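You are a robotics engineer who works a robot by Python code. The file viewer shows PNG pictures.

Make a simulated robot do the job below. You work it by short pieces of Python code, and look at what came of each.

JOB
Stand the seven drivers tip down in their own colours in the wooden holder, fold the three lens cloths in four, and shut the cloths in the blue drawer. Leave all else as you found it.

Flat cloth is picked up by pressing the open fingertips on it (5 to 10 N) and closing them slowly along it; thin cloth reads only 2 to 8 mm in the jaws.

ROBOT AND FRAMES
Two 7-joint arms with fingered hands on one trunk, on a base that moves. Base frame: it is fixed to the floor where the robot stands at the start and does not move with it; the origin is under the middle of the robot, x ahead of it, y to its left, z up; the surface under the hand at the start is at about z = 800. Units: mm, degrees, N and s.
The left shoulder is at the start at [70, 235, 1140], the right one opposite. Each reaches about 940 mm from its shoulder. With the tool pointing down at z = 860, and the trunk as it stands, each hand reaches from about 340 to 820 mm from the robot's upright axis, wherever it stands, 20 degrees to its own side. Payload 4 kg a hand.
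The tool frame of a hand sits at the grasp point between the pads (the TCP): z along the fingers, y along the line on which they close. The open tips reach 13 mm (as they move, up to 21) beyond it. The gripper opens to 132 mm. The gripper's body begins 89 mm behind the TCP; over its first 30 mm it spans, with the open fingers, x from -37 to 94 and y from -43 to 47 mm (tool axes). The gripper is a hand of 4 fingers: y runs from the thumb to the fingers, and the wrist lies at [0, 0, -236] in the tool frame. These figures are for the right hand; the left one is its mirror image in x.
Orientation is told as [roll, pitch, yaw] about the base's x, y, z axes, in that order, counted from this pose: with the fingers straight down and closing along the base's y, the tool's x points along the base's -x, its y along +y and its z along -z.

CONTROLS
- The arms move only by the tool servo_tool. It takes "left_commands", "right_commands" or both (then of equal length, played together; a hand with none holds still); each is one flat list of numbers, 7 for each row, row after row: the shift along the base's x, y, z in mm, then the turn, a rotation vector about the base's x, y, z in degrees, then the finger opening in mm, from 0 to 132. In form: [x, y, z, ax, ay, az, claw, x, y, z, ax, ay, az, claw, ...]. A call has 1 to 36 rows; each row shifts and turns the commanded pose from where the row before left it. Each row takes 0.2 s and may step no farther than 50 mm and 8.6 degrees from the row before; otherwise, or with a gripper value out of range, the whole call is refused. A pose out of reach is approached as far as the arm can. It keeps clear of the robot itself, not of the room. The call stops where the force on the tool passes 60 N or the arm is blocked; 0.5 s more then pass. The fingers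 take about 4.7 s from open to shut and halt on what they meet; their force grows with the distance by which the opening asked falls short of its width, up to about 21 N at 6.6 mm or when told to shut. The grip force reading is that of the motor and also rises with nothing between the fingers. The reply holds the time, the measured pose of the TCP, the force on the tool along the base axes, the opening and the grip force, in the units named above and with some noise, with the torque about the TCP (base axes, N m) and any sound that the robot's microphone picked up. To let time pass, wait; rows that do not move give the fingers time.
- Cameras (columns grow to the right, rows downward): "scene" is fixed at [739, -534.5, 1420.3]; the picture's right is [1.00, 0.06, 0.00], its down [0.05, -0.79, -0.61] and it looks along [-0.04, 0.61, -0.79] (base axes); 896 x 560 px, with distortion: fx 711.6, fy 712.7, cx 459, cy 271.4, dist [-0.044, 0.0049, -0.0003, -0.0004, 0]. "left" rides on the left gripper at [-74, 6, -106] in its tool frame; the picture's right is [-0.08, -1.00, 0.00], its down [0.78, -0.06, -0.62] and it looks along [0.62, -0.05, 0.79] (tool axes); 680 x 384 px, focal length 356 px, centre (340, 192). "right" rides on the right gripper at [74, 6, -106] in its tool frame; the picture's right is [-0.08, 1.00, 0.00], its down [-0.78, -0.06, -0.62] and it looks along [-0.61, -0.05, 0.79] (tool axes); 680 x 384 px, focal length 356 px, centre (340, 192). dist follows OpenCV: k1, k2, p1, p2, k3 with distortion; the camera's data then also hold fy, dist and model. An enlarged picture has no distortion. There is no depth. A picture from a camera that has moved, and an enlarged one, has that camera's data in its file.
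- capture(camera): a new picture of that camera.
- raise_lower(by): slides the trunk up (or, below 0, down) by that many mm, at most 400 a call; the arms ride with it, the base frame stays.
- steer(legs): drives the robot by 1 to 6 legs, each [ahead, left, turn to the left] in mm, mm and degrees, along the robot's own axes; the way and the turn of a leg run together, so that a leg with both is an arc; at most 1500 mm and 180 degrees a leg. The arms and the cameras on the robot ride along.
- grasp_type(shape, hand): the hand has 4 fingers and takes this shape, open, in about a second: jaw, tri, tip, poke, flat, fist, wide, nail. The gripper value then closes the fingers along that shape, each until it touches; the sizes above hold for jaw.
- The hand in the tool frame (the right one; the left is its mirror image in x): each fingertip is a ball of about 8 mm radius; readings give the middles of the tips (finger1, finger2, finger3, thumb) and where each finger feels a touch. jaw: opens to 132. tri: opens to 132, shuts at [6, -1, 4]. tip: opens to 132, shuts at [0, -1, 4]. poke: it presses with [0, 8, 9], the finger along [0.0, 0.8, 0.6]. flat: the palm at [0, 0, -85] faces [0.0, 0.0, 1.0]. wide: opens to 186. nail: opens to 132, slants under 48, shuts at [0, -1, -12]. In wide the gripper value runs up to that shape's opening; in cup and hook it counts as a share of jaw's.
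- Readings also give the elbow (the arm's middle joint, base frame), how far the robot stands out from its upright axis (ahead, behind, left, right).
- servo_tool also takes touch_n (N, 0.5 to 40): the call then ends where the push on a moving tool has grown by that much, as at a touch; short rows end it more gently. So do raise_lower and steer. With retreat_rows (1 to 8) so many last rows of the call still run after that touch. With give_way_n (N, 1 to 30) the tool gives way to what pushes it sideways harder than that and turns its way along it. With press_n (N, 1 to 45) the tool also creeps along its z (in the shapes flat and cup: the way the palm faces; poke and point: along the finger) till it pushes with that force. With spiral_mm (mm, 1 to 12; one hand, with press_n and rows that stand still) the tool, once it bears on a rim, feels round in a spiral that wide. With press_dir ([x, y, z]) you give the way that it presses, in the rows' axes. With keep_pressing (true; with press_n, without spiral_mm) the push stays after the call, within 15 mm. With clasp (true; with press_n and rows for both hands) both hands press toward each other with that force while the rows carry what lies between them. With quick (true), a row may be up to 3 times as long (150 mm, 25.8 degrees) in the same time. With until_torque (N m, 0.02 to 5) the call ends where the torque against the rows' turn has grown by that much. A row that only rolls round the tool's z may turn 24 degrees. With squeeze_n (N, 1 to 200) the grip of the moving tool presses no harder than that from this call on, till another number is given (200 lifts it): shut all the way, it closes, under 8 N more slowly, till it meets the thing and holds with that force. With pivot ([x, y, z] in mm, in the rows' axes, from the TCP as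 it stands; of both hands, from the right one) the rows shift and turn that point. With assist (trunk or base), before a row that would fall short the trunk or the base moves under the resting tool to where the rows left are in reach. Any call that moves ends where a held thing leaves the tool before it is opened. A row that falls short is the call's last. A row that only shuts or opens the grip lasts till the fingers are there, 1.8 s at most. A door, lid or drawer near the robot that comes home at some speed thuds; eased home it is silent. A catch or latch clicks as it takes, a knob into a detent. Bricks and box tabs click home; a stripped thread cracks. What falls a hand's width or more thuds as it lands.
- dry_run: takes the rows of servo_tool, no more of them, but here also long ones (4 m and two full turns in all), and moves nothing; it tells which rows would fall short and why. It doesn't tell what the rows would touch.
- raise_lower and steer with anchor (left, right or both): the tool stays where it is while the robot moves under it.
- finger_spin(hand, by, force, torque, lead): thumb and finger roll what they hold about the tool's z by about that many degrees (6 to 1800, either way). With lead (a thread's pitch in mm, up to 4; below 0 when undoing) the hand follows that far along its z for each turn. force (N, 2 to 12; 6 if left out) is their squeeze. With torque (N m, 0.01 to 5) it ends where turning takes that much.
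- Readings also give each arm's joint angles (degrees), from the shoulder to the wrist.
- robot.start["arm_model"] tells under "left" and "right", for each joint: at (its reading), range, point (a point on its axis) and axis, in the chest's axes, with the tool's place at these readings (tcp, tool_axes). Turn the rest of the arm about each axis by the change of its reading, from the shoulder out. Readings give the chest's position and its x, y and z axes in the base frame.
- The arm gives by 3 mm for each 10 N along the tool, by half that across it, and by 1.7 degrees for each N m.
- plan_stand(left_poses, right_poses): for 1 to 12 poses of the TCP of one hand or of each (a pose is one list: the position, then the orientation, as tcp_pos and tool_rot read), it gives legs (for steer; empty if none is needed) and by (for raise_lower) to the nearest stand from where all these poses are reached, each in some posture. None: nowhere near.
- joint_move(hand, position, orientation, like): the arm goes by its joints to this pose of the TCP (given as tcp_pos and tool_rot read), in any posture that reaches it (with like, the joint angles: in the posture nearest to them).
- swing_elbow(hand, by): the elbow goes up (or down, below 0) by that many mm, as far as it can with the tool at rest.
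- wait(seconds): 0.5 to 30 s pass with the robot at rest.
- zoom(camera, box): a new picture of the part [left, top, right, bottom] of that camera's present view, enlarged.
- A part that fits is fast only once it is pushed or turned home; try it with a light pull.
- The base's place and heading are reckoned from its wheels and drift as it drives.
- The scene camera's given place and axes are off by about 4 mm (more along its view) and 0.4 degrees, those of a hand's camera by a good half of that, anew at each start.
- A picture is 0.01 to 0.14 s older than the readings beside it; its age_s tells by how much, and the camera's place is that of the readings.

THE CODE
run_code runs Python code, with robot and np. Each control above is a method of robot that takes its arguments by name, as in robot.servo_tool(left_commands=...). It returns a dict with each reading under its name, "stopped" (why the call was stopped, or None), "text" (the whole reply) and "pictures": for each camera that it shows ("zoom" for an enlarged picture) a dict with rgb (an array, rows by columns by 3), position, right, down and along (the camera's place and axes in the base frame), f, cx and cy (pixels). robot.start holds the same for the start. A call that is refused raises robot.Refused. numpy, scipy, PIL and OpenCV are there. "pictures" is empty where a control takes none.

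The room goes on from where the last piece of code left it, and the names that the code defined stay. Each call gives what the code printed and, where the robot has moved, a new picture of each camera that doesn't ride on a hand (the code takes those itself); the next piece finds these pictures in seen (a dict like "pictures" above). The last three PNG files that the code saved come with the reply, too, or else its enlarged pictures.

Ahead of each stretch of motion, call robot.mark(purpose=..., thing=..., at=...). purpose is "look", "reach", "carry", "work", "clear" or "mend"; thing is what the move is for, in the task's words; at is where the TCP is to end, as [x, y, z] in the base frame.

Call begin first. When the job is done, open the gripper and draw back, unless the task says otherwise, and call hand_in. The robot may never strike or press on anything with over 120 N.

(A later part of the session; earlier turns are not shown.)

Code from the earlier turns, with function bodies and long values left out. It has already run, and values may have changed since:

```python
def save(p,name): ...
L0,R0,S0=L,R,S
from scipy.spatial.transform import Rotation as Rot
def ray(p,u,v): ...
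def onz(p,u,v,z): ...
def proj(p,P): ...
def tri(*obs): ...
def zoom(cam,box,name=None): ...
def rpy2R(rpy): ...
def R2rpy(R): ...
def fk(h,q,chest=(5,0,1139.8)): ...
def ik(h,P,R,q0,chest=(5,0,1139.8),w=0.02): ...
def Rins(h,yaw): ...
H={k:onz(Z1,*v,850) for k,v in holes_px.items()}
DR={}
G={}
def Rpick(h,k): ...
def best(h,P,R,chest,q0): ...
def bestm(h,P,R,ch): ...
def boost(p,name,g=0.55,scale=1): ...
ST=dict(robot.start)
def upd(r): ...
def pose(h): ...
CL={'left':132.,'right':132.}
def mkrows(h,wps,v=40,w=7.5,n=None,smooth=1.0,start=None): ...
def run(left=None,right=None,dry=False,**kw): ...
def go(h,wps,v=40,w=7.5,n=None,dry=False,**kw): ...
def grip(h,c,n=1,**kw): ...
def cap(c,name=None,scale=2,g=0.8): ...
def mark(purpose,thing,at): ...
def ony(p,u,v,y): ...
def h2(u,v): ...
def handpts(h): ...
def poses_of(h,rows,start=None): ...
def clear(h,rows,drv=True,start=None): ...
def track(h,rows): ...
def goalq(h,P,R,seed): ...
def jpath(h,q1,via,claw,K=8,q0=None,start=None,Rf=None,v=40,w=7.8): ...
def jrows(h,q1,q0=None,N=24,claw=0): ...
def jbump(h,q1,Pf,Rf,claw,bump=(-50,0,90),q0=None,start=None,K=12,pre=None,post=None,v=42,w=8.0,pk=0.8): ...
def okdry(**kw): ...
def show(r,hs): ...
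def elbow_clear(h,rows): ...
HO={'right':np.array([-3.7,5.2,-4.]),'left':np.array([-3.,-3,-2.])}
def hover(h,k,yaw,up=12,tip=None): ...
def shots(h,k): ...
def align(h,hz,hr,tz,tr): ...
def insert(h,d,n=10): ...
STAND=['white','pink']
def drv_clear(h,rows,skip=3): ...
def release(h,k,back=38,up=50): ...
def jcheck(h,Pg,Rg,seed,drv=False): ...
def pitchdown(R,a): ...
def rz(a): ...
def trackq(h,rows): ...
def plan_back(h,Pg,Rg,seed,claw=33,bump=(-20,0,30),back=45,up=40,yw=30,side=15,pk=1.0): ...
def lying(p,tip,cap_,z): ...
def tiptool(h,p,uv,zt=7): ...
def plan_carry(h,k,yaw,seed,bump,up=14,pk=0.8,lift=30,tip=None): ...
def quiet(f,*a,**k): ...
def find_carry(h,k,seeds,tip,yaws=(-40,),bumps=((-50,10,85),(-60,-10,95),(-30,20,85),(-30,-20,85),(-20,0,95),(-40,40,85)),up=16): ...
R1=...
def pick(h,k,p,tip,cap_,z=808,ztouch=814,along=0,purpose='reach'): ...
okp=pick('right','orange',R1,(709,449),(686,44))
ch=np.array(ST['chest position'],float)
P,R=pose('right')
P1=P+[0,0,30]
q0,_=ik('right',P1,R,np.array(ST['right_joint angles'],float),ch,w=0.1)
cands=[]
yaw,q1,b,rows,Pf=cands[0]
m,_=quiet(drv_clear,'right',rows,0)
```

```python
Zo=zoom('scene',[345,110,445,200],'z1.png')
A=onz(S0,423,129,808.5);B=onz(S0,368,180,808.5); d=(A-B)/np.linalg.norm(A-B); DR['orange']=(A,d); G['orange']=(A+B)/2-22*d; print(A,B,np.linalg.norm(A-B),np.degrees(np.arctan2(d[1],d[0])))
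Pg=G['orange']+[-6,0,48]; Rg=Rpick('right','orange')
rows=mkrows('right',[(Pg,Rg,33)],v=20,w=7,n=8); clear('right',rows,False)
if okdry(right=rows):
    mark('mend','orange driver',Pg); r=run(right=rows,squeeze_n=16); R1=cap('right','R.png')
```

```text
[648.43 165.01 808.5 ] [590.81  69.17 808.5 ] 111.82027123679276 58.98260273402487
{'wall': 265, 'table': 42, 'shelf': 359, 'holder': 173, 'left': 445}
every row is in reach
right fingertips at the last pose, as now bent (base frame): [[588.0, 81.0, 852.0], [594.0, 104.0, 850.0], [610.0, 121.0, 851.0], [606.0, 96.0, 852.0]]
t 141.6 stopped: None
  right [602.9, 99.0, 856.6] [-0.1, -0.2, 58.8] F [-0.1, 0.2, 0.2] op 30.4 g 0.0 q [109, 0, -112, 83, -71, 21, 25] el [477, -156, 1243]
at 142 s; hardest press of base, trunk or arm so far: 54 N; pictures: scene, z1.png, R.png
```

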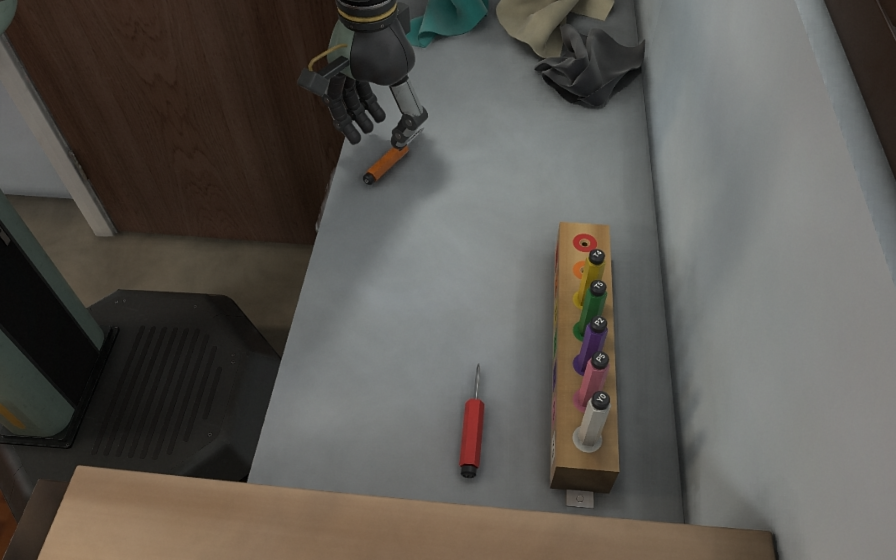

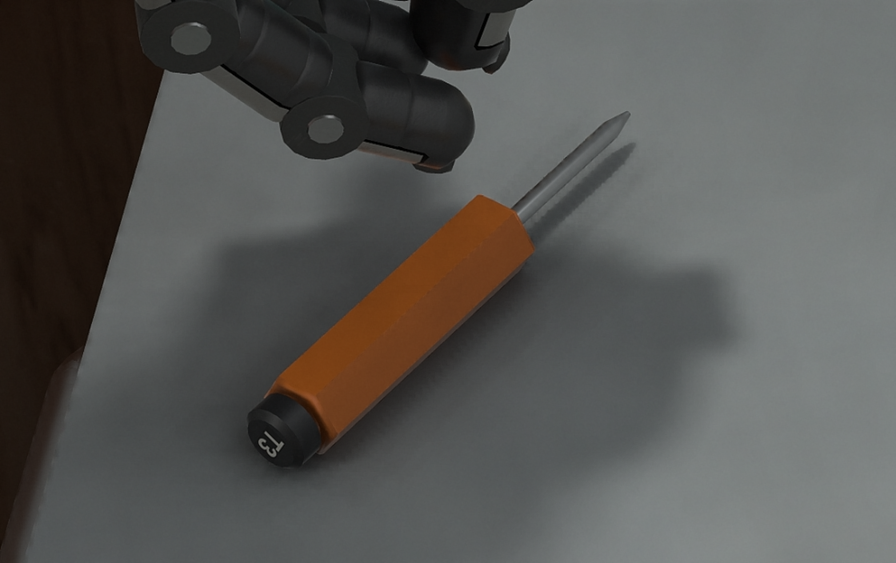

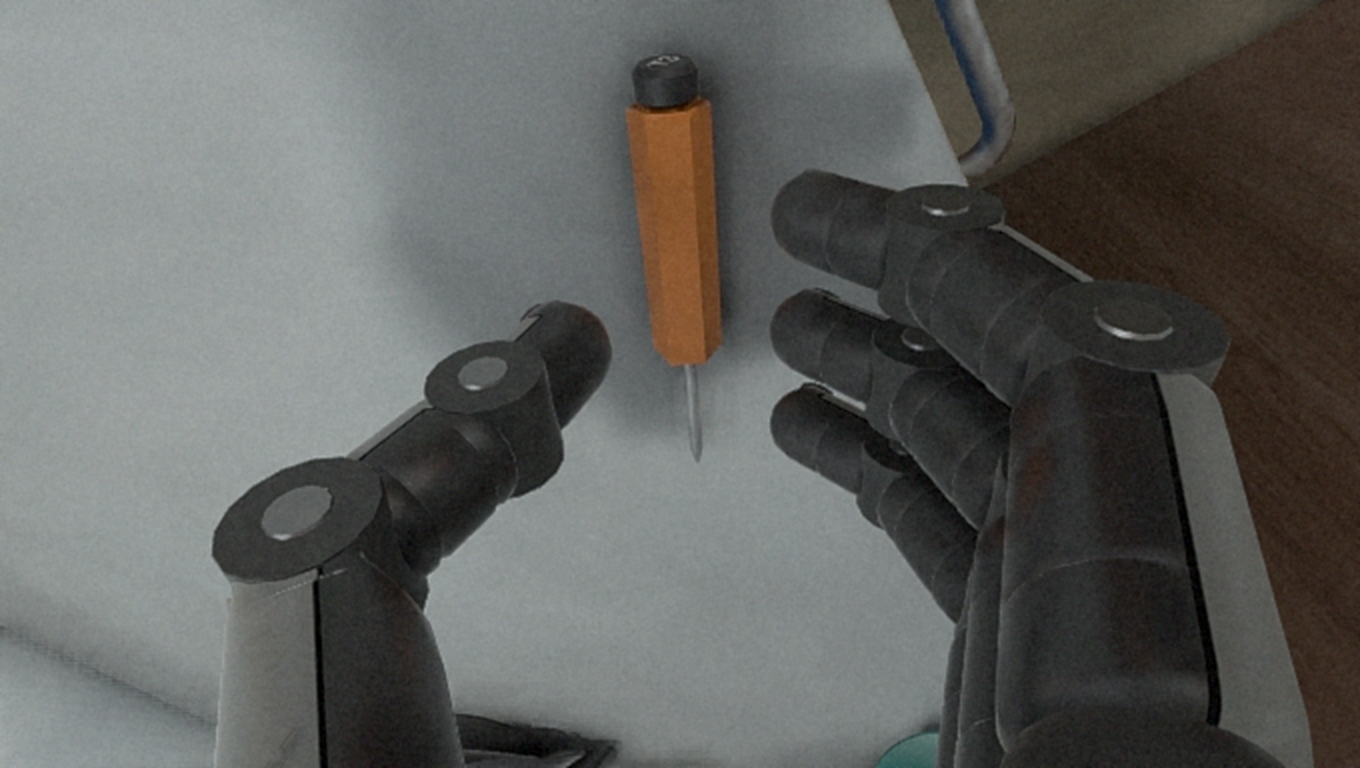

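```python
def lower_on(h,k,p,tip,cap_,z=808,ztouch=814,purpose='reach',tilt=-2.0):
    g,a=lying(p,tip,cap_,z); R=rpy2R([0,0,a if h=='right' else a-180]); g=g+R[:,1]*1.0; R=R@Rot.from_euler('x',tilt,degrees=True).as_matrix()
    mark(purpose,k+' driver',[g[0],g[1],ztouch])
    r=go(h,[([g[0],g[1],ztouch+7],R,31)],v=20)
    if not r['stopped']: r=run(**{h:[[0,0,-3,0,0,0,31]]*5},touch_n=2.5)
def find_carry2(k,yaws,seeds,bumps,tip):
    ch=np.array(ST['chest position'],float); P,R=pose('right'); P1=P+[0,0,24]; c=CL['right']; CL['right']=0
    q0,_=ik('right',P1,R,np.array(ST['right_joint angles'],float),ch,w=0.1)
    for yaw in yaws:
        Pf,Rf=hover('right',k,yaw,16,tip)
        for seed in seeds:
            q1,e=ik('right',Pf,Rf,np.array(seed,float),ch,w=0.05)
            for b in bumps:
                rows=jbump('right',q1,Pf,Rf,0,bump=b,q0=q0,pre=[(P1,R,0)],pk=0.8)
                dn=np.vstack([rows,[[0,0,-29,0,0,0,0]]*2]); ok,t=quiet(okdry,right=dn)
                m,_=quiet(drv_clear,'right',rows,0)
                if ok and m>3:
                    print(yaw,q1.round(0),b,len(rows),[P.round(0).tolist() for P,R in poses_of('right',rows)[::4]]); clear('right',rows); drv_clear('right',rows,0); elbow_clear('right',rows); CL['right']=c; return rows,Pf
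    CL['right']=c; print('none'); return None,None
lower_on('right','orange',R1,(698,462),(664,62),purpose='mend')
rows,Pf=find_carry2('orange',(-38,-34),([85,5,-120,70,20,-100,-165],[80,8,-108,72,0,-104,-156]),((-20,-60,70),(-10,-50,70),(-30,-20,85),(-40,-60,85)),[-80.5,-1,7])
if rows is not None:
    r=grip('right',0,2,squeeze_n=16); print(r['right_fingertips']); R2=cap('right','R.png')
```

```text
len 113.9 ang 58.7 g [603.21  98.41 808.  ]
t 142.9 stopped: None
  right [602.0, 98.5, 821.1] [1.7, 0.2, 58.9] F [-0.2, 0.0, 0.2] op 31.7 g 0.1 q [105, 0, -113, 81, -69, 20, 23] el [483, -154, 1219]
t 144.1 stopped: stopped in row 4 (right hand): the force on the tool changed by as much as was asked; the commanded pose now lies on the row's line, as far along as the tool got
  right [602.3, 97.9, 815.5] [1.7, 0.2, 58.8] F [-0.2, 0.2, 0.3] op 32.0 g 0.0 q [105, -1, -114, 81, -67, 20, 24] el [483, -153, 1219]
-38 [  81.   11. -112.   76.   15. -104. -169.] (-20, -60, 70) 27 [[602.0, 98.0, 830.0], [652.0, 100.0, 865.0], [717.0, 112.0, 898.0], [784.0, 113.0, 941.0], [839.0, 83.0, 978.0], [861.0, 19.0, 987.0], [841.0, -56.0, 957.0]]
{'wall': 60, 'table': 15, 'shelf': 246, 'holder': 10, 'left': 423}
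standing drivers 5
elbow: cabinet 256 left wall 431 q end [ 103.  -15. -144.   66.  -81.  -39.  -54.] [ 472.  -78. 1193.]
t 145.9 stopped: None
  right [601.7, 98.9, 816.2] [1.8, 0.2, 58.8] F [-0.5, 0.4, 2.8] op 11.2 g 4.8 q [105, -1, -114, 82, -67, 20, 24] el [483, -152, 1219]
   ['left_mean force: [-0.31, -0.1, -0.01]', 'right_mean force: [-0.23, 0.22, 1.03]', 'right_touch: [[23.3, 6.8, 9.0], [0.7, 6.8, 7.8], [-22.7, 8.1, 8.2], [0.2, -9.8, 6.9]]']
[[23.0, 12.7, 5.3], [-0.3, 12.7, 4.9], [-23.3, 13.7, 5.4], [-0.7, -16.0, 4.5]]
at 146 s; hardest press of base, trunk or arm so far: 54 N; pictures: scene, R.png
```

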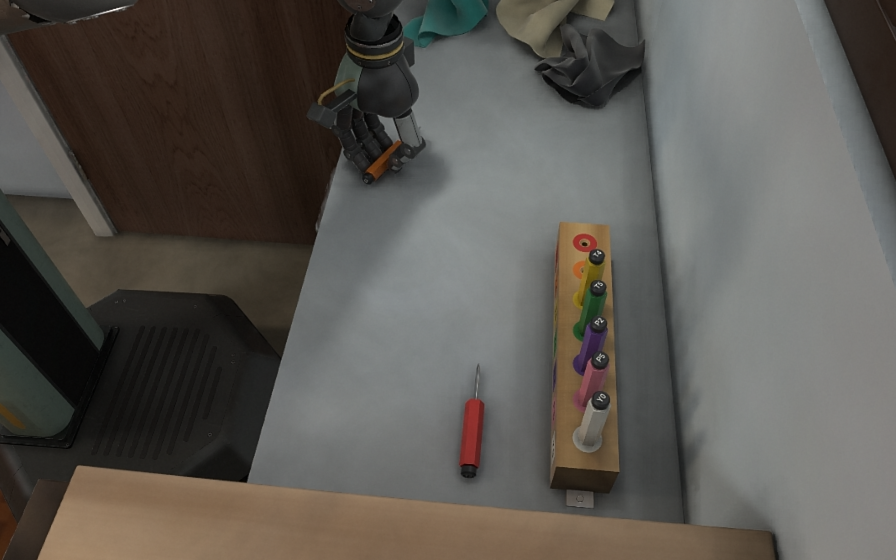

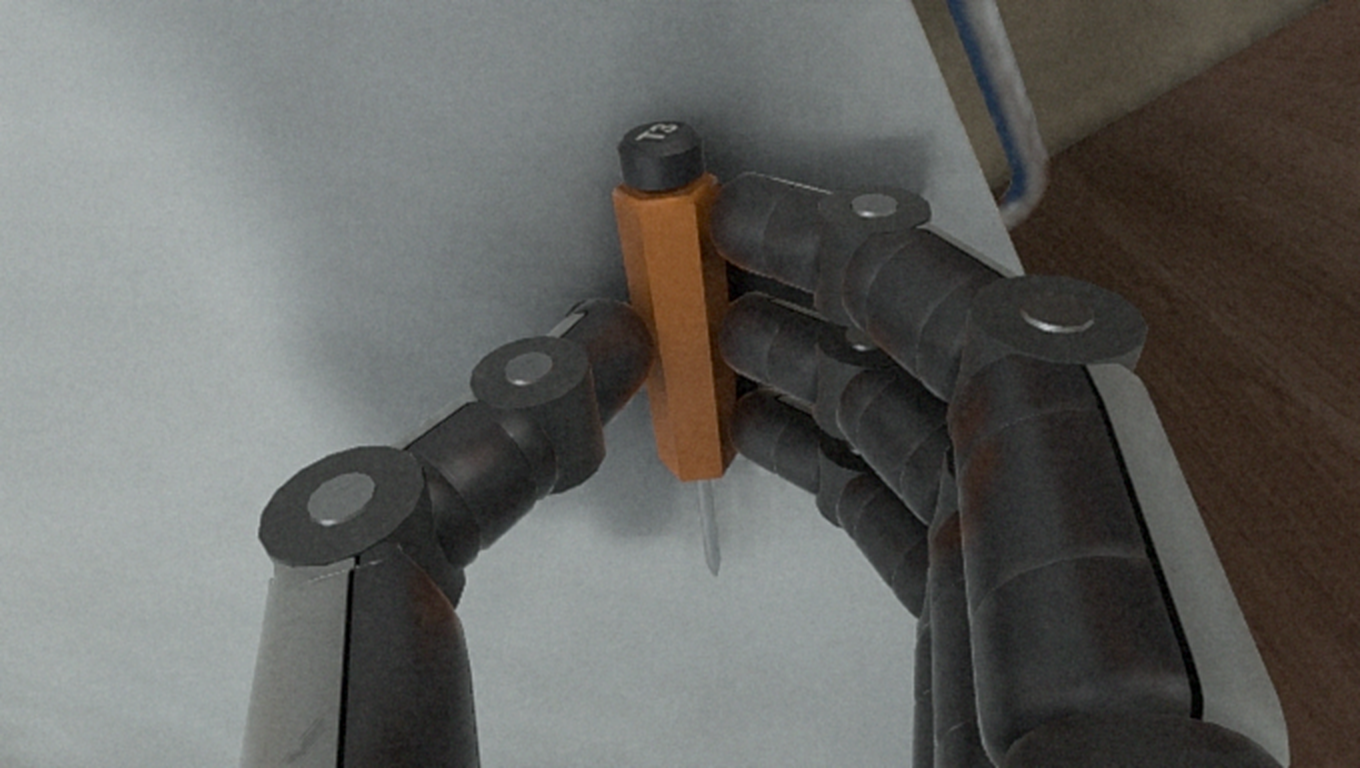

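```python
P,R=pose('right'); R0t=rpy2R([0,0,58.8]); Pn=P+[0,0,26]
mark('mend','orange driver',P)
grip('right',30,1)
go('right',[(Pn,R0t,30)],v=12)
r=upd(robot.grasp_type(shape='nail',hand='right')); CL['right']=r['right_opening']; show(r,['right']); print(r['right_fingertips'])
r=grip('right',29,3 if CL['right']>60 else 1); print(r['right_fingertips'])
R1=cap('right','R.png'); Zo=zoom('scene',[320,80,460,200],'z1.png')
```

```text
t 147.5 stopped: None
  right [601.8, 98.7, 815.2] [1.8, 0.2, 58.9] F [-0.3, 0.2, 0.0] op 32.8 g 0.1 q [105, -1, -114, 82, -67, 20, 24] el [483, -152, 1219]
   ['left_mean force: [-0.31, -0.11, 0.0]', 'right_mean force: [-0.4, 0.31, 1.65]']
t 148.9 stopped: None
  right [601.7, 99.0, 842.1] [0.3, -0.1, 58.8] F [-0.3, 0.0, 0.0] op 29.4 g 0.0 q [108, 0, -113, 83, -69, 20, 25] el [479, -154, 1236]
t 149.8 stopped: None
  right [601.8, 98.8, 842.3] [0.3, -0.1, 58.8] F [-0.4, 0.0, -0.1] op 131.3 g 0.0 q [108, 0, -113, 83, -69, 20, 25] el [479, -155, 1236]
[[22.4, 96.0, -7.8], [-0.5, 72.6, 5.1], [-22.8, 98.6, -10.3], [-0.1, -72.9, 4.9]]
t 152.5 stopped: None
  right [601.8, 98.7, 842.2] [0.3, -0.1, 58.8] F [-0.3, 0.0, 0.0] op 31.7 g 0.1 q [108, 0, -113, 83, -69, 20, 25] el [479, -155, 1236]
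   ['left_mean force: [-0.3, -0.11, 0.01]', 'right_mean force: [-0.33, 0.03, -0.1]']
[[22.7, 102.7, -11.3], [0.1, 22.9, -10.4], [-22.6, 103.1, -11.2], [0.0, -25.0, -13.2]]
at 153 s; hardest press of base, trunk or arm so far: 54 N; pictures: scene, R.png, z1.png
```

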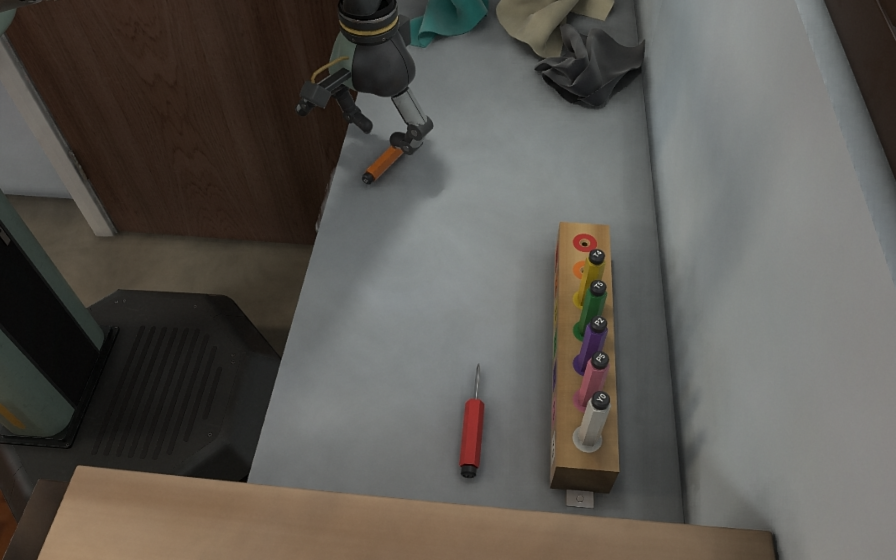

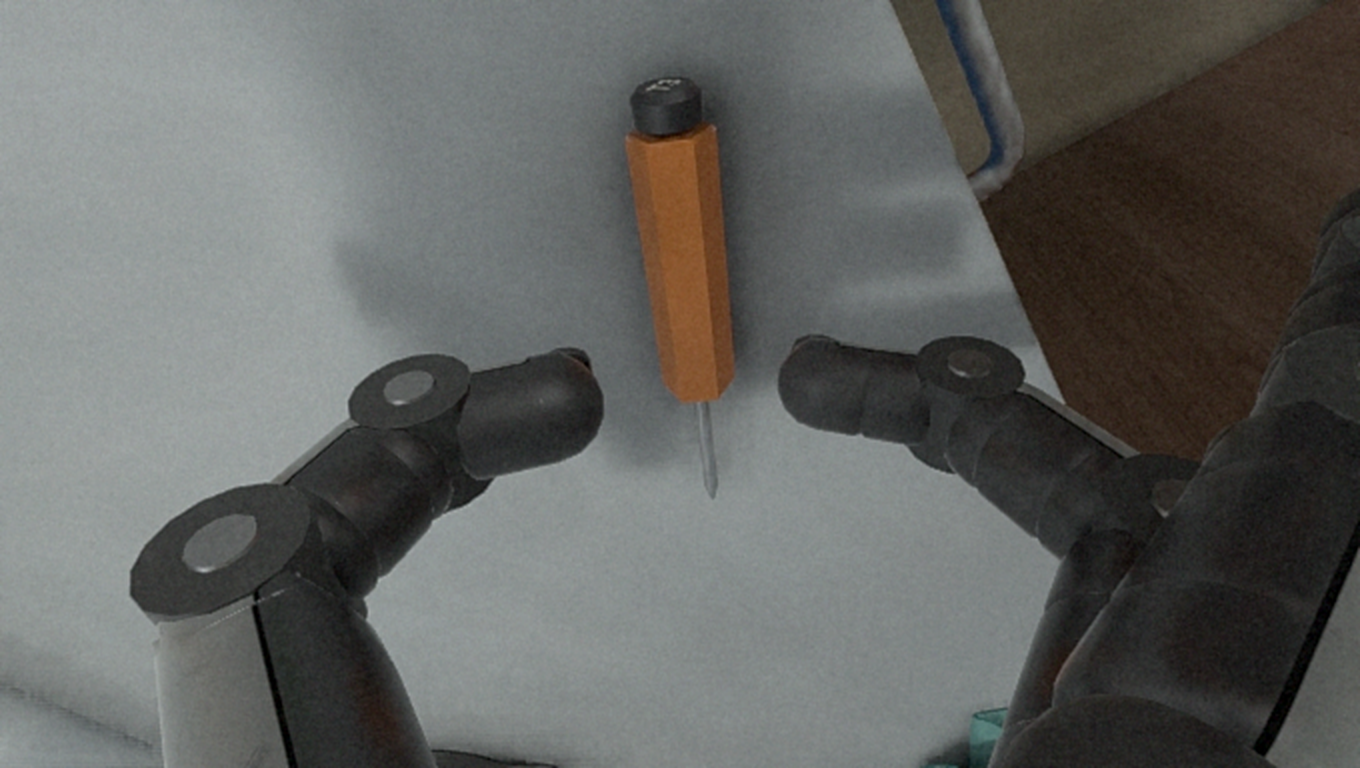

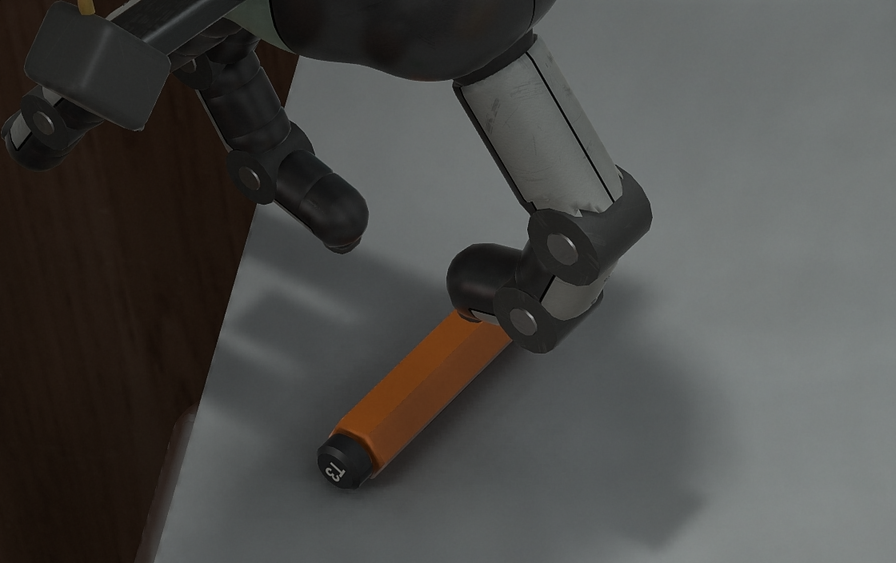

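```python
g,a=lying(R1,(713,498),(665,85),808); R=rpy2R([0,0,a]); dd=np.array([np.cos(np.radians(a)),np.sin(np.radians(a)),0]); g=g+R[:,1]*1.0+dd*4
mark('mend','orange driver',[g[0],g[1],801])
r=go('right',[([g[0],g[1],808],R,29)],v=15)
r=run(right=[[0,0,-3,0,0,0,29]]*5,touch_n=2.5)
r=run(right=[[0,0,0,0,0,0,29],[0,0,0,0,0,0,0],[0,0,0,0,0,0,0]],press_n=3,squeeze_n=12); print(r['right_fingertips'])
R2=cap('right','R.png'); Zo=zoom('scene',[340,110,440,200],'z1.png')
```

```text
len 113.8 ang 60.5 g [600.7   99.45 808.  ]
t 154.0 stopped: None
  right [601.6, 103.3, 807.9] [0.0, 0.0, 60.3] F [-0.3, -0.1, 0.1] op 31.7 g 0.1 q [105, -2, -115, 82, -67, 18, 24] el [483, -146, 1215]
t 155.6 stopped: stopped in row 5 (right hand): the force on the tool changed by as much as was asked; the commanded pose now lies on the row's line, as far along as the tool got
  right [601.8, 103.6, 796.6] [0.0, 0.0, 60.3] F [-0.3, 0.1, 0.1] op 25.0 g 8.4 q [103, -2, -115, 81, -66, 17, 23] el [484, -144, 1208]
t 157.3 stopped: None
  right [601.8, 103.5, 796.2] [0.0, 0.0, 60.4] F [-0.2, 0.0, 2.6] op 13.8 g 12.3 q [103, -2, -115, 81, -66, 17, 23] el [484, -144, 1208]
   ['left_mean force: [-0.19, -0.01, 0.0]', 'right_mean force: [-0.13, 0.02, 2.43]', 'right_touch: [-, [-0.1, 7.8, -13.8], -, [-0.1, -9.7, -9.6]]']
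[[22.8, 89.0, -1.8], [0.1, 13.3, -12.5], [-22.9, 90.2, -2.2], [-0.3, -17.3, -13.3]]
at 157 s; hardest press of base, trunk or arm so far: 54 N; pictures: scene, R.png, z1.png
```

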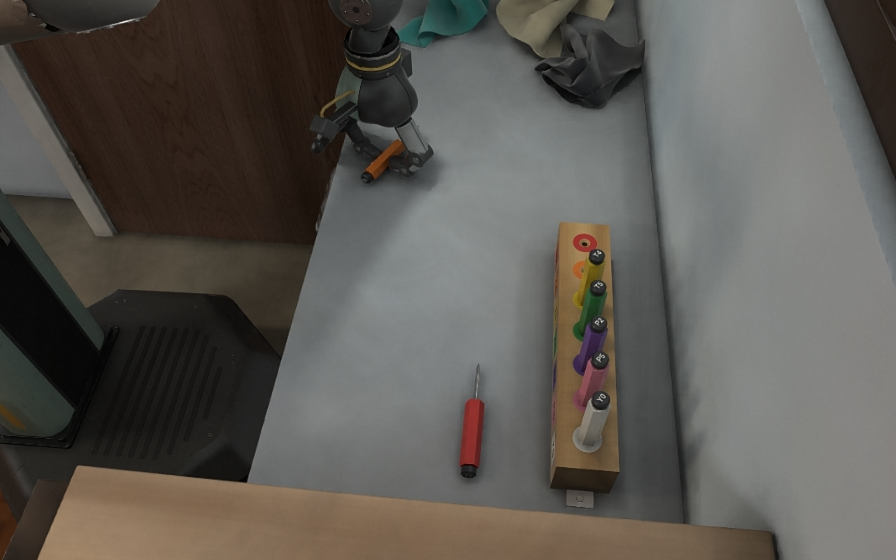

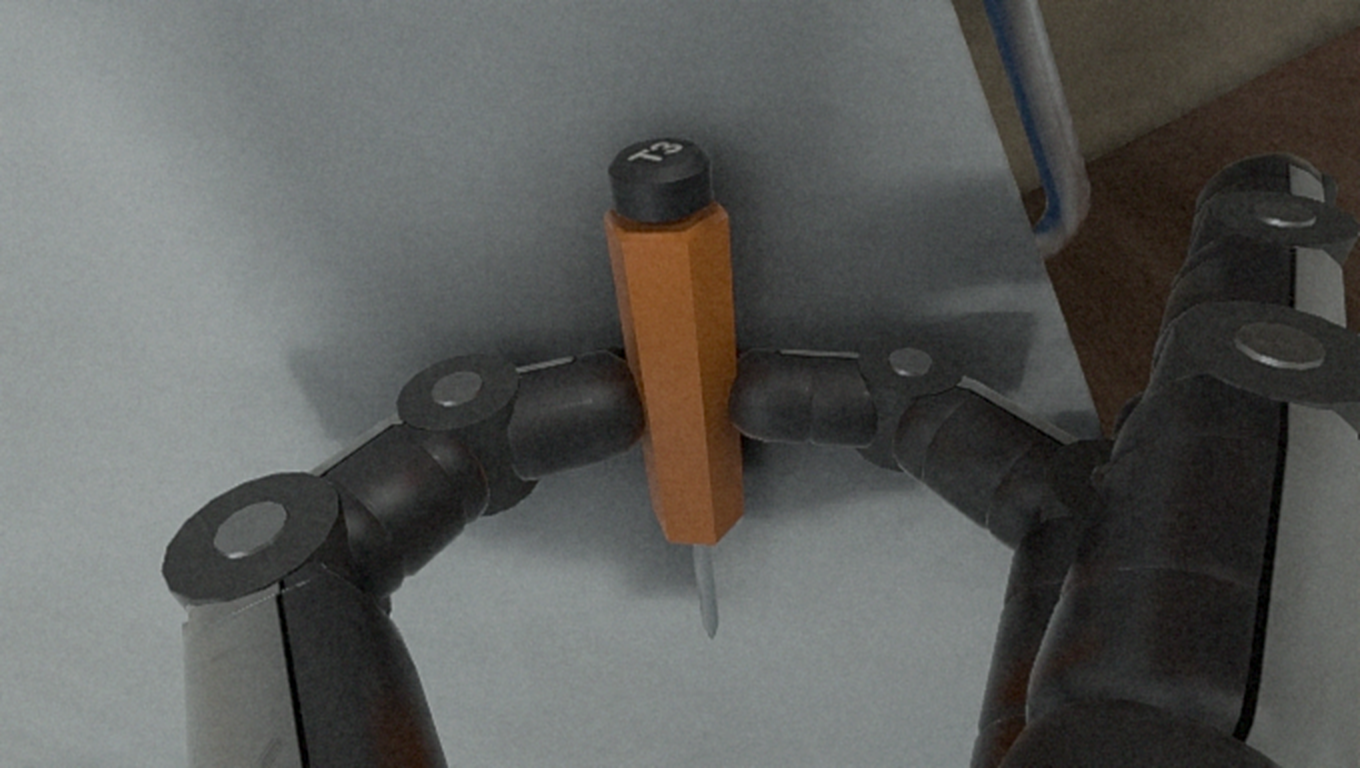

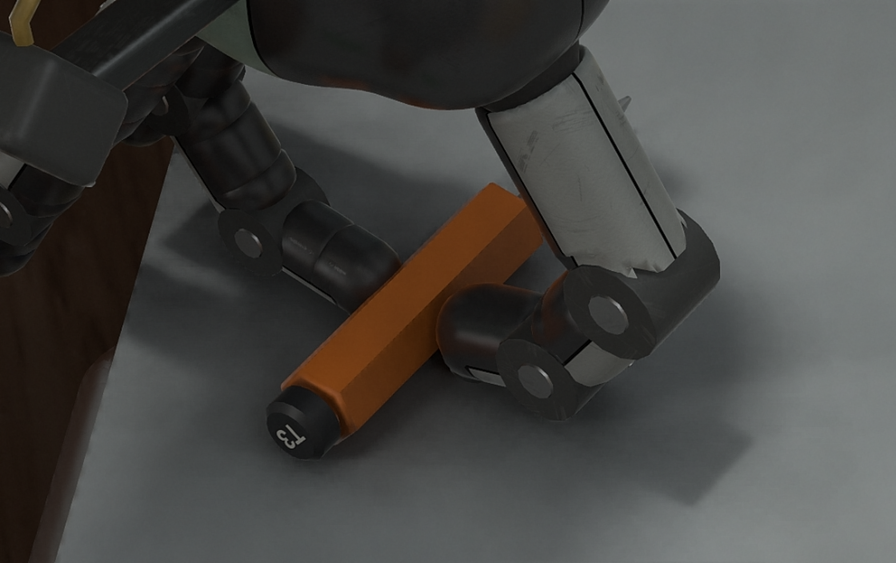

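```python
tp=tiptool('right',R2,(713,638),-12); cp=tiptool('right',R2,(657,153),-12); print(tp,cp)
P,R=pose('right'); mark('carry','orange driver',H['orange']+[0,0,30])
r=go('right',[(P+[4,0,28],None,0)],v=9,squeeze_n=14); R3=cap('right','R.png')
print(tiptool('right',R3,(713,638),-12))
def find_carry2(k,yaws,seeds,bumps,tip,lift=24,mmin=3):
    ch=np.array(ST['chest position'],float); P,R=pose('right'); P1=P+[0,0,lift]; c=CL['right']; CL['right']=0
    q0,_=ik('right',P1,R,np.array(ST['right_joint angles'],float),ch,w=0.1)
    for yaw in yaws:
        Pf,Rf=hover('right',k,yaw,16,tip)
        for seed in seeds:
            q1,e=ik('right',Pf,Rf,np.array(seed,float),ch,w=0.05)
            for b in bumps:
                rows=jbump('right',q1,Pf,Rf,0,bump=b,q0=q0,pre=[(P1,R,0)] if lift else None,pk=0.8)
                dn=np.vstack([rows,[[0,0,-29,0,0,0,0]]*2]); ok,t=quiet(okdry,right=dn)
                m,_=quiet(drv_clear,'right',rows,0)
                if ok and m>mmin:
                    print(yaw,q1.round(0),b,len(rows),[P.round(0).tolist() for P,R in poses_of('right',rows)[::4]]); clear('right',rows); drv_clear('right',rows,0); elbow_clear('right',rows); CL['right']=c; return rows,Pf
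    CL['right']=c; print('none'); return None,None
def handpts_nail():
    return [(np.array(p,float),r) for p,r in [((0,14,-12),9),((0,36,-13),10),((0,-17,-13),9),((0,-40,-14),11),((23,90,-2),9),((-23,90,-2),9),((-23,80,-30),11),((74,6,-106),24),((0,0,-110),45),((-75,0,-12),1),((-35,0,-12),9),((30,0,-12),9)]]
_dc=drv_clear
def drv_clear(h,rows,skip=3):
    if ST[h+'_shape']!='nail': return _dc(h,rows,skip)
    m=1e9; pts=handpts_nail() if (CL[h]==0 and skip==0) else handpts_nail()[:-3]
    for P,R in poses_of(h,rows)[skip:]:
        for p,r in pts:
            X=P+R@p
            for k in STAND:
                c=H[k]+HO[h]; m=min(m,np.hypot(max(0,np.linalg.norm(X[:2]-c[:2])-10),max(0,X[2]-c[2]-75))-r)
    print('standing drivers',round(m)); return m
rows,Pf=find_carry2('orange',(-40,-36),([85,5,-120,70,20,-100,-165],[80,8,-108,72,0,-104,-156]),((-25,-60,80),(-10,-50,80),(-30,-20,90),(-40,-60,90)),[-75,-1,-12],lift=0)
```

```text
[-76.84   1.67 -12.  ] [ 38.32  -0.02 -12.  ]
t 158.9 stopped: None
  right [605.8, 103.2, 823.7] [0.0, 0.0, 60.3] F [-0.1, 0.1, -0.1] op 11.7 g 14.0 q [106, -2, -114, 81, -68, 19, 23] el [481, -147, 1223]
   ['right_touch: [-, [0.1, 8.3, -13.5], -, [-0.9, -9.2, -10.5]]']
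[-76.67   1.87 -12.  ]
none
at 159 s; hardest press of base, trunk or arm so far: 54 N; pictures: scene, R.png
```

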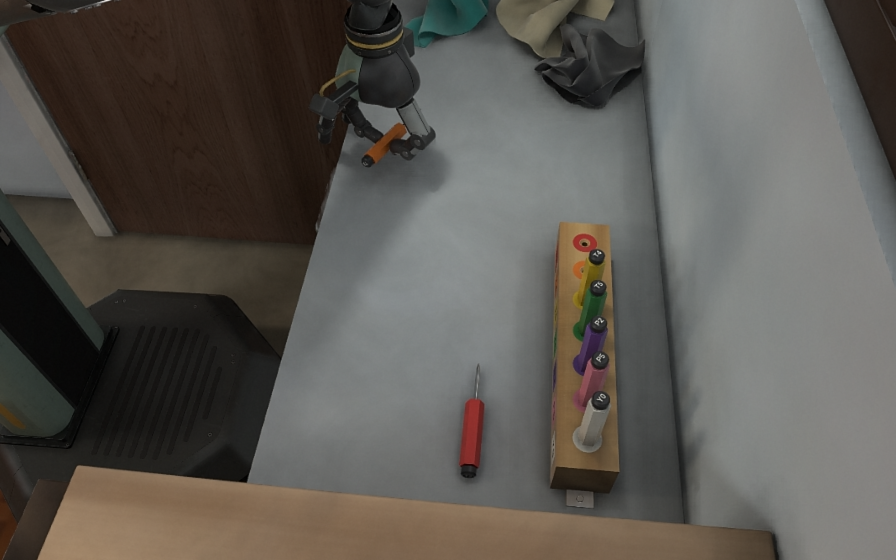

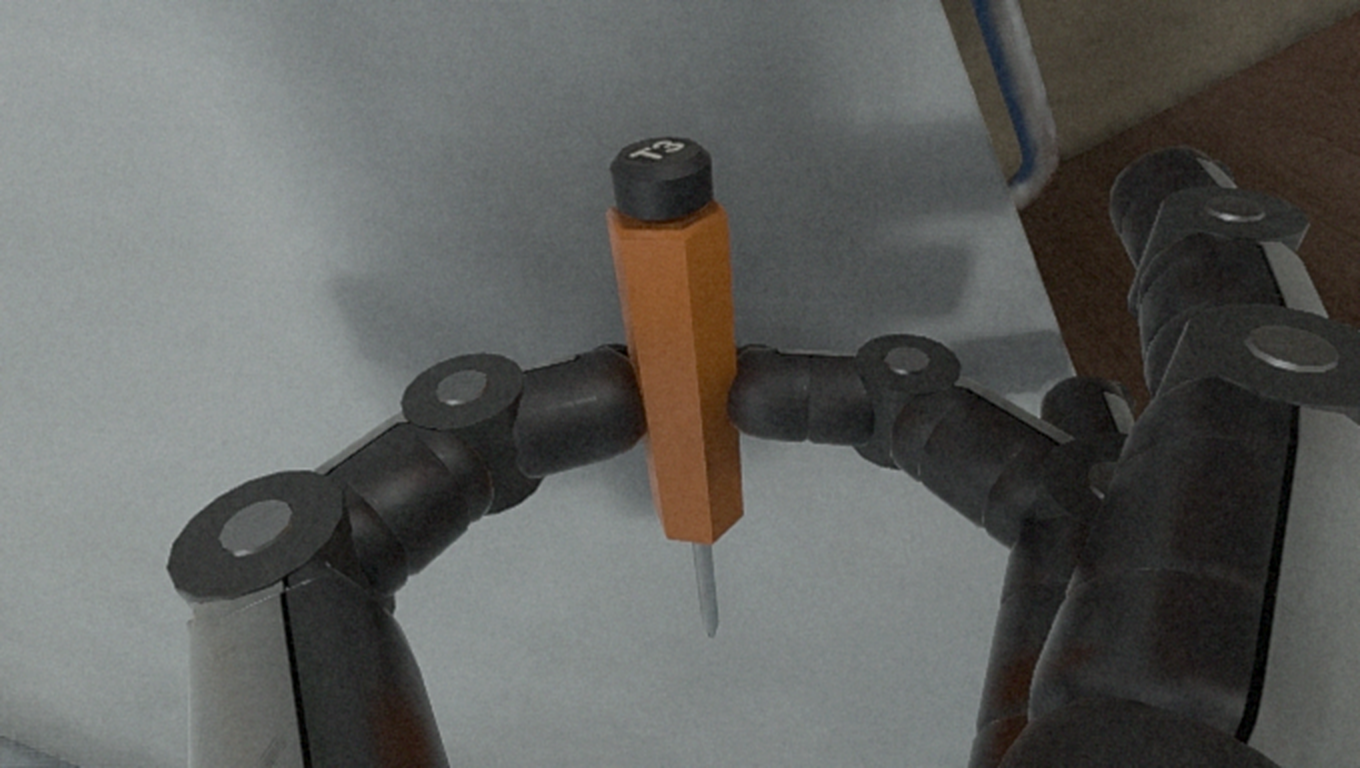

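```python
print(ST['right_fingertips'])
def scan(k,yaws,seeds,bumps,tip,lift=0):
    ch=np.array(ST['chest position'],float); P,R=pose('right'); P1=P+[0,0,lift]; c=CL['right']; CL['right']=0; out=[]
    q0,_=ik('right',P1,R,np.array(ST['right_joint angles'],float),ch,w=0.1)
    for yaw in yaws:
        Pf,Rf=hover('right',k,yaw,16,tip)
        for seed in seeds:
            q1,e=ik('right',Pf,Rf,np.array(seed,float),ch,w=0.05)
            for b in bumps:
                rows=jbump('right',q1,Pf,Rf,0,bump=b,q0=q0,pre=[(P1,R,0)] if lift else None,pk=0.8)
                dn=np.vstack([rows,[[0,0,-29,0,0,0,0]]*2]); ok,t=quiet(okdry,right=dn); m,_=quiet(drv_clear,'right',rows,0)
                print(len(out),yaw,q1.round(0),b,round(m),t.split('\n')[0][:100]); out.append((ok,m,rows,Pf))
    CL['right']=c; return out
out=scan('orange',(-40,-36),([85,5,-120,70,20,-100,-165],[90,5,-125,70,30,-100,-169]),((-25,-40,90),(-10,-50,70),(-20,0,90)),[-76,1,-12])
```

```text
[[22.2, 78.5, 3.1], [0.1, 13.3, -12.5], [-23.0, 78.0, 2.7], [0.2, -16.1, -11.9]]
0 -40 [  80.   10. -111.   71.   14. -102. -169.] (-25, -40, 90) -3 every row is in reach
1 -40 [  80.   10. -111.   71.   14. -102. -169.] (-10, -50, 70) -8 every row is in reach
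2 -40 [  80.   10. -111.   71.   14. -102. -169.] (-20, 0, 90) -3 every row is in reach
3 -40 [  80.   10. -111.   71.   14. -102. -169.] (-25, -40, 90) -3 every row is in reach
4 -40 [  80.   10. -111.   71.   14. -102. -169.] (-10, -50, 70) -8 every row is in reach
5 -40 [  80.   10. -111.   71.   14. -102. -169.] (-20, 0, 90) -3 every row is in reach
6 -36 [  81.   12. -113.   75.   15. -100. -169.] (-25, -40, 90) -5 every row is in reach
7 -36 [  81.   12. -113.   75.   15. -100. -169.] (-10, -50, 70) -9 every row is in reach
8 -36 [  81.   12. -113.   75.   15. -100. -169.] (-20, 0, 90) -4 every row is in reach
9 -36 [  81.   12. -113.   75.   15. -100. -169.] (-25, -40, 90) -5 every row is in reach
10 -36 [  81.   12. -113.   75.   15. -100. -169.] (-10, -50, 70) -9 every row is in reach
11 -36 [  81.   12. -113.   75.   15. -100. -169.] (-20, 0, 90) -4 every row is in reach
at 159 s; hardest press of base, trunk or arm so far: 54 N; pictures: scene
```

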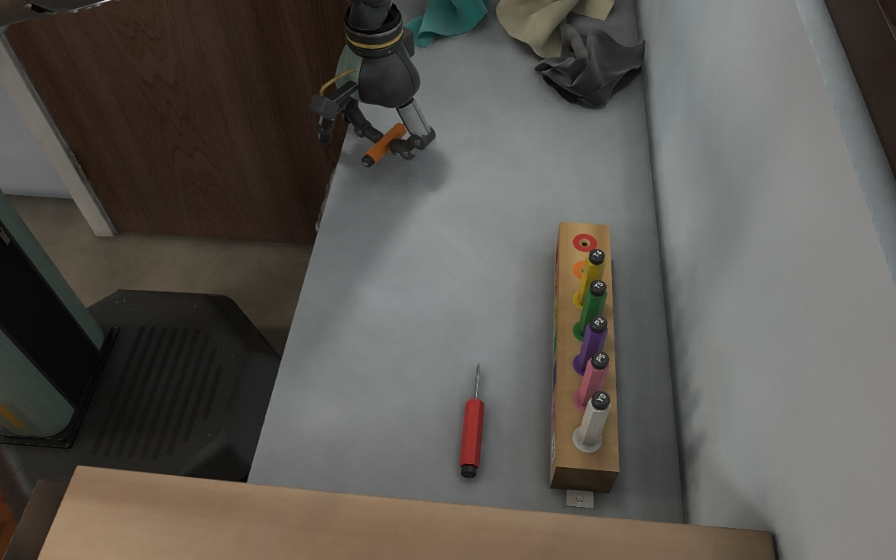

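```python
ch=np.array(ST['chest position'],float)
Pf,Rf=hover('right','orange',-42,42,[-76,1,-12]); q1,e=ik('right',Pf,Rf,np.array([85,5,-120,70,20,-100,-165.]),ch,w=0.05)
rows=jbump('right',q1,Pf,Rf,0,bump=(-25,-40,75),pk=0.8); print(q1.round(0),len(rows))
dn=np.vstack([rows,[[0,0,-28,0,0,0,0]]*3]); clear('right',rows)
if okdry(right=dn) and drv_clear('right',rows,0)>4:
    mark('carry','orange driver',Pf); r=run(right=rows); print(r['right_fingertips']); R3=cap('right','R.png'); Z=zoom('scene',[500,150,660,330],'z1.png')
```

```text
[  81.   10. -107.   71.   10. -104. -169.] 26
{'wall': 48, 'table': 12, 'shelf': 239, 'holder': 31, 'left': 398}
every row is in reach
right fingertips at the last pose, as now bent (base frame): [[794.0, -149.0, 904.0], [827.0, -90.0, 880.0], [794.0, -148.0, 858.0], [846.0, -68.0, 880.0]]
standing drivers 18
t 164.7 stopped: None
  right [845.7, -88.1, 963.2] [117.0, 89.8, -105.0] F [0.2, -0.2, -0.6] op 10.9 g 14.6 q [74, 0, -78, 53, -82, -110, -97] el [480, -155, 1051]
   ['right_touch: [-, [-0.5, 8.4, -13.2], -, [-0.4, -9.0, -9.7]]']
[[23.0, 77.7, 3.7], [0.3, 12.8, -11.1], [-23.0, 78.0, 2.7], [0.5, -16.1, -12.5]]
at 165 s; hardest press of base, trunk or arm so far: 54 N; pictures: scene, R.png, z1.png
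```

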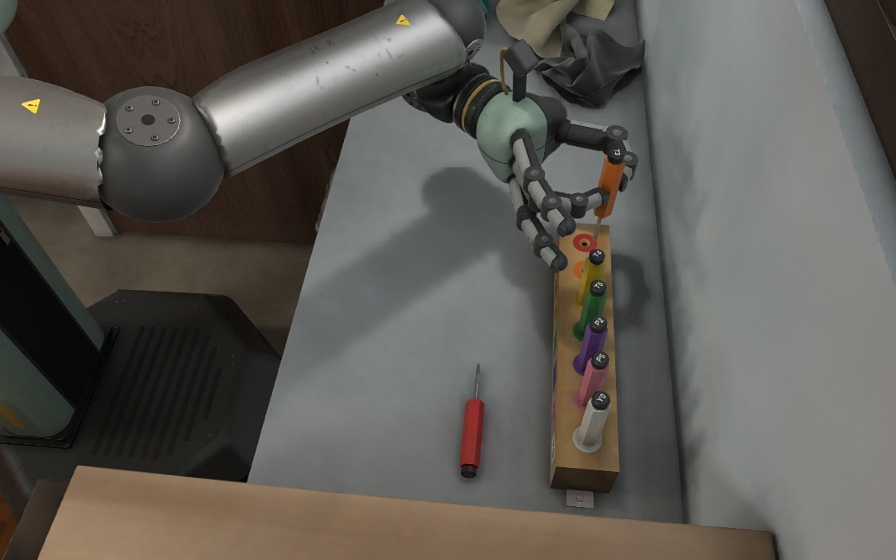

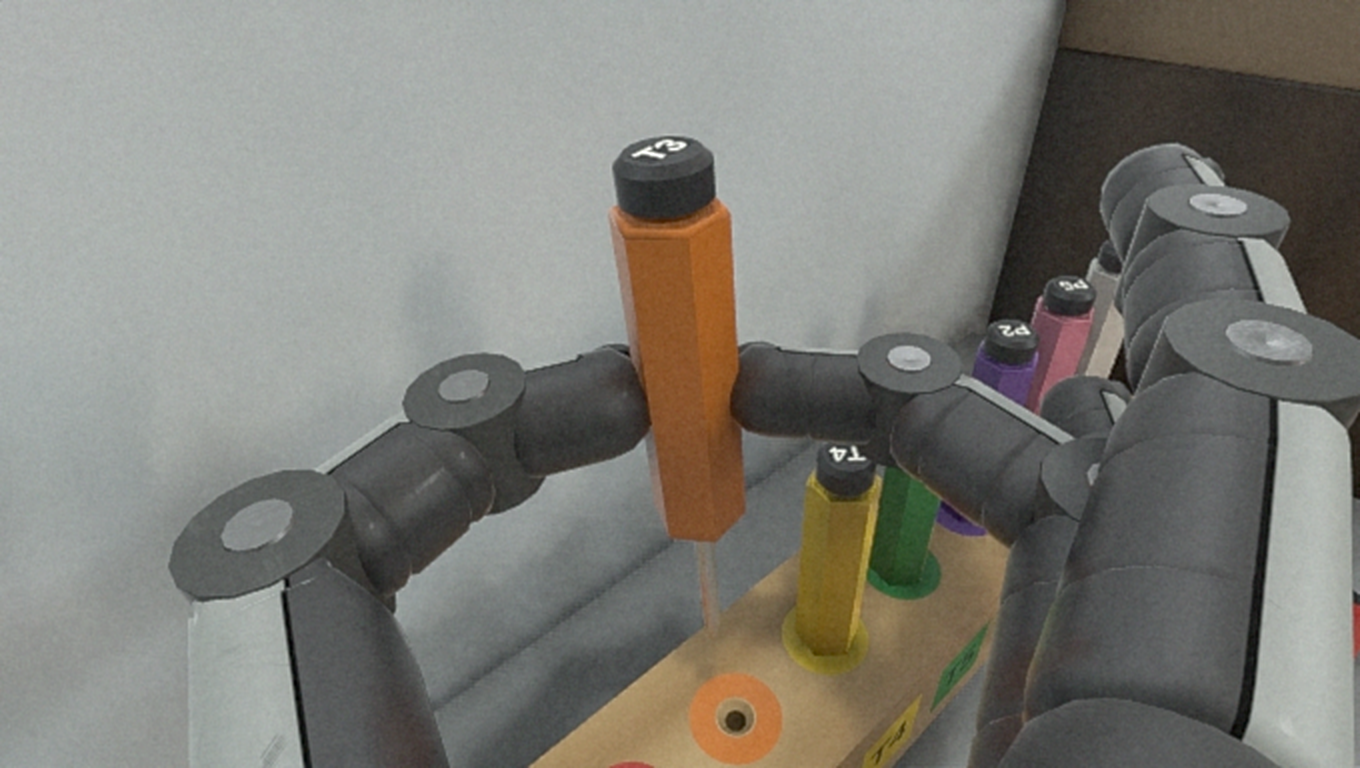

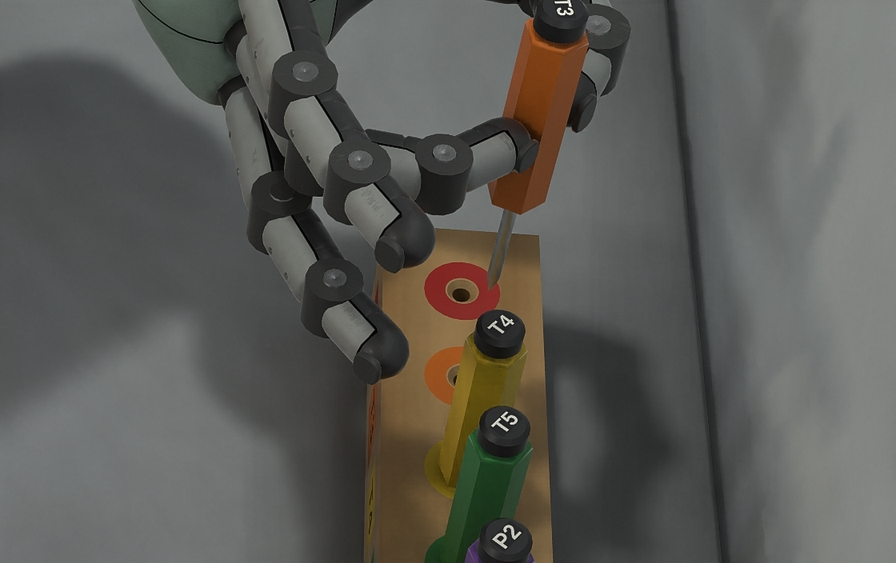

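```python
Zr=R3; d=align('right',(462,377),h2(735,717),(490,289),h2(713,638))
P,R=pose('right'); r=go('right',[(P+[d[0],d[1],d[2]+9],None,0)],v=12)
Z,Zr=shots('right','orange'); Zr=zoom('right',[290,270,430,370],'z2.png')
```

```text
d [ -2.77  -3.85 -39.55] [2.16, 2.16] [2.84, 2.84]
t 166.6 stopped: None
  right [841.7, -91.8, 933.4] [96.6, 89.8, -125.3] F [-0.1, -0.2, -0.4] op 10.7 g 13.5 q [73, 3, -84, 57, -70, -108, -104] el [479, -171, 1043]
   ['right_touch: [-, [0.1, 8.5, -13.6], -, [0.2, -9.8, -10.2]]']
at 167 s; hardest press of base, trunk or arm so far: 54 N; pictures: scene, z1.png, z2.png
```

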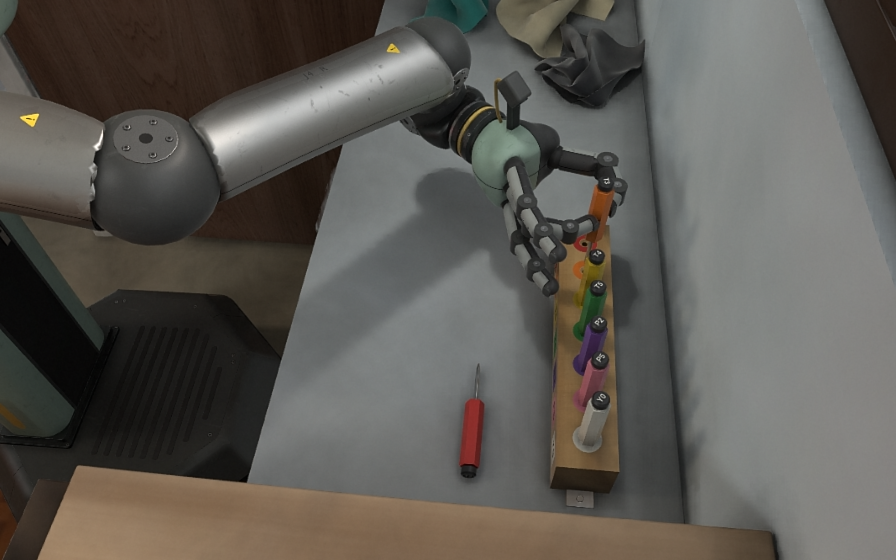

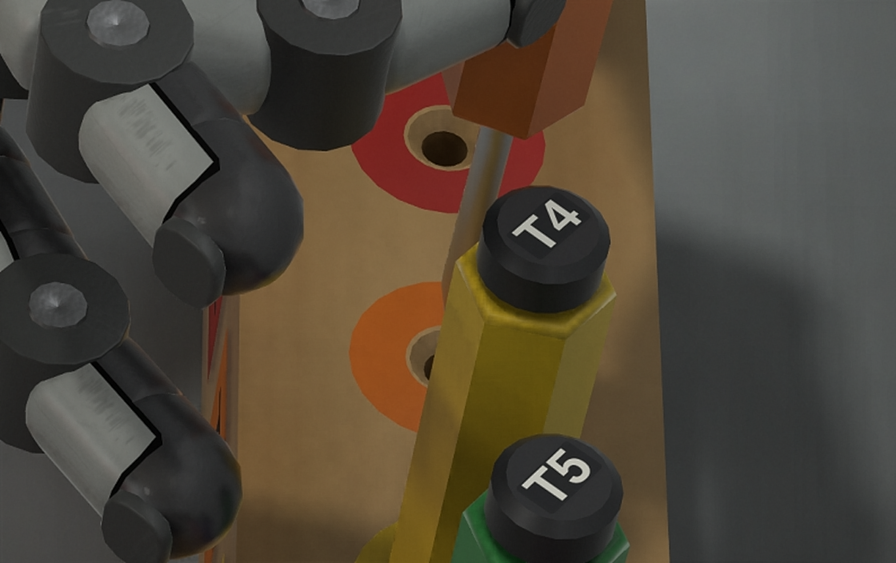

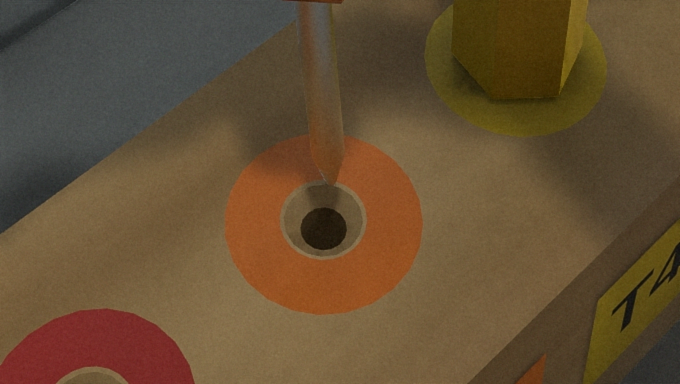

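```python
d=align('right',(449,358),(323,220),(450,312),(332,184)); d=np.clip(d,-2.5,2.5)
if okdry(right=[[d[0],d[1],-7,0,0,0,0],[0,0,-25,0,0,0,0],[0,0,-25,0,0,0,0]]):
    r=insert('right',d,11)
R5=cap('right','R.png')
```

```text
d [ 1.49  0.42 -9.62] [2.68, 2.68] [2.95, 2.95]
every row is in reach
right fingertips at the last pose, as now bent (base frame): [[794.0, -152.0, 900.0], [826.0, -94.0, 877.0], [793.0, -151.0, 854.0], [843.0, -71.0, 877.0]]
t 169.8 stopped: stopped in row 13 (right hand): the force on the tool changed by as much as was asked; the commanded pose now lies on the row's line, as far along as the tool got
  right [842.7, -91.9, 881.3] [87.5, 89.7, -134.4] F [-0.2, -0.3, -0.3] op 10.9 g 13.9 q [73, 0, -95, 50, -64, -100, -101] el [475, -151, 1036]
   ['right_touch: [-, [0.3, 9.9, -11.6], -, [-0.2, -7.6, -11.4]]']
at 170 s; hardest press of base, trunk or arm so far: 54 N; pictures: scene, R.png
```

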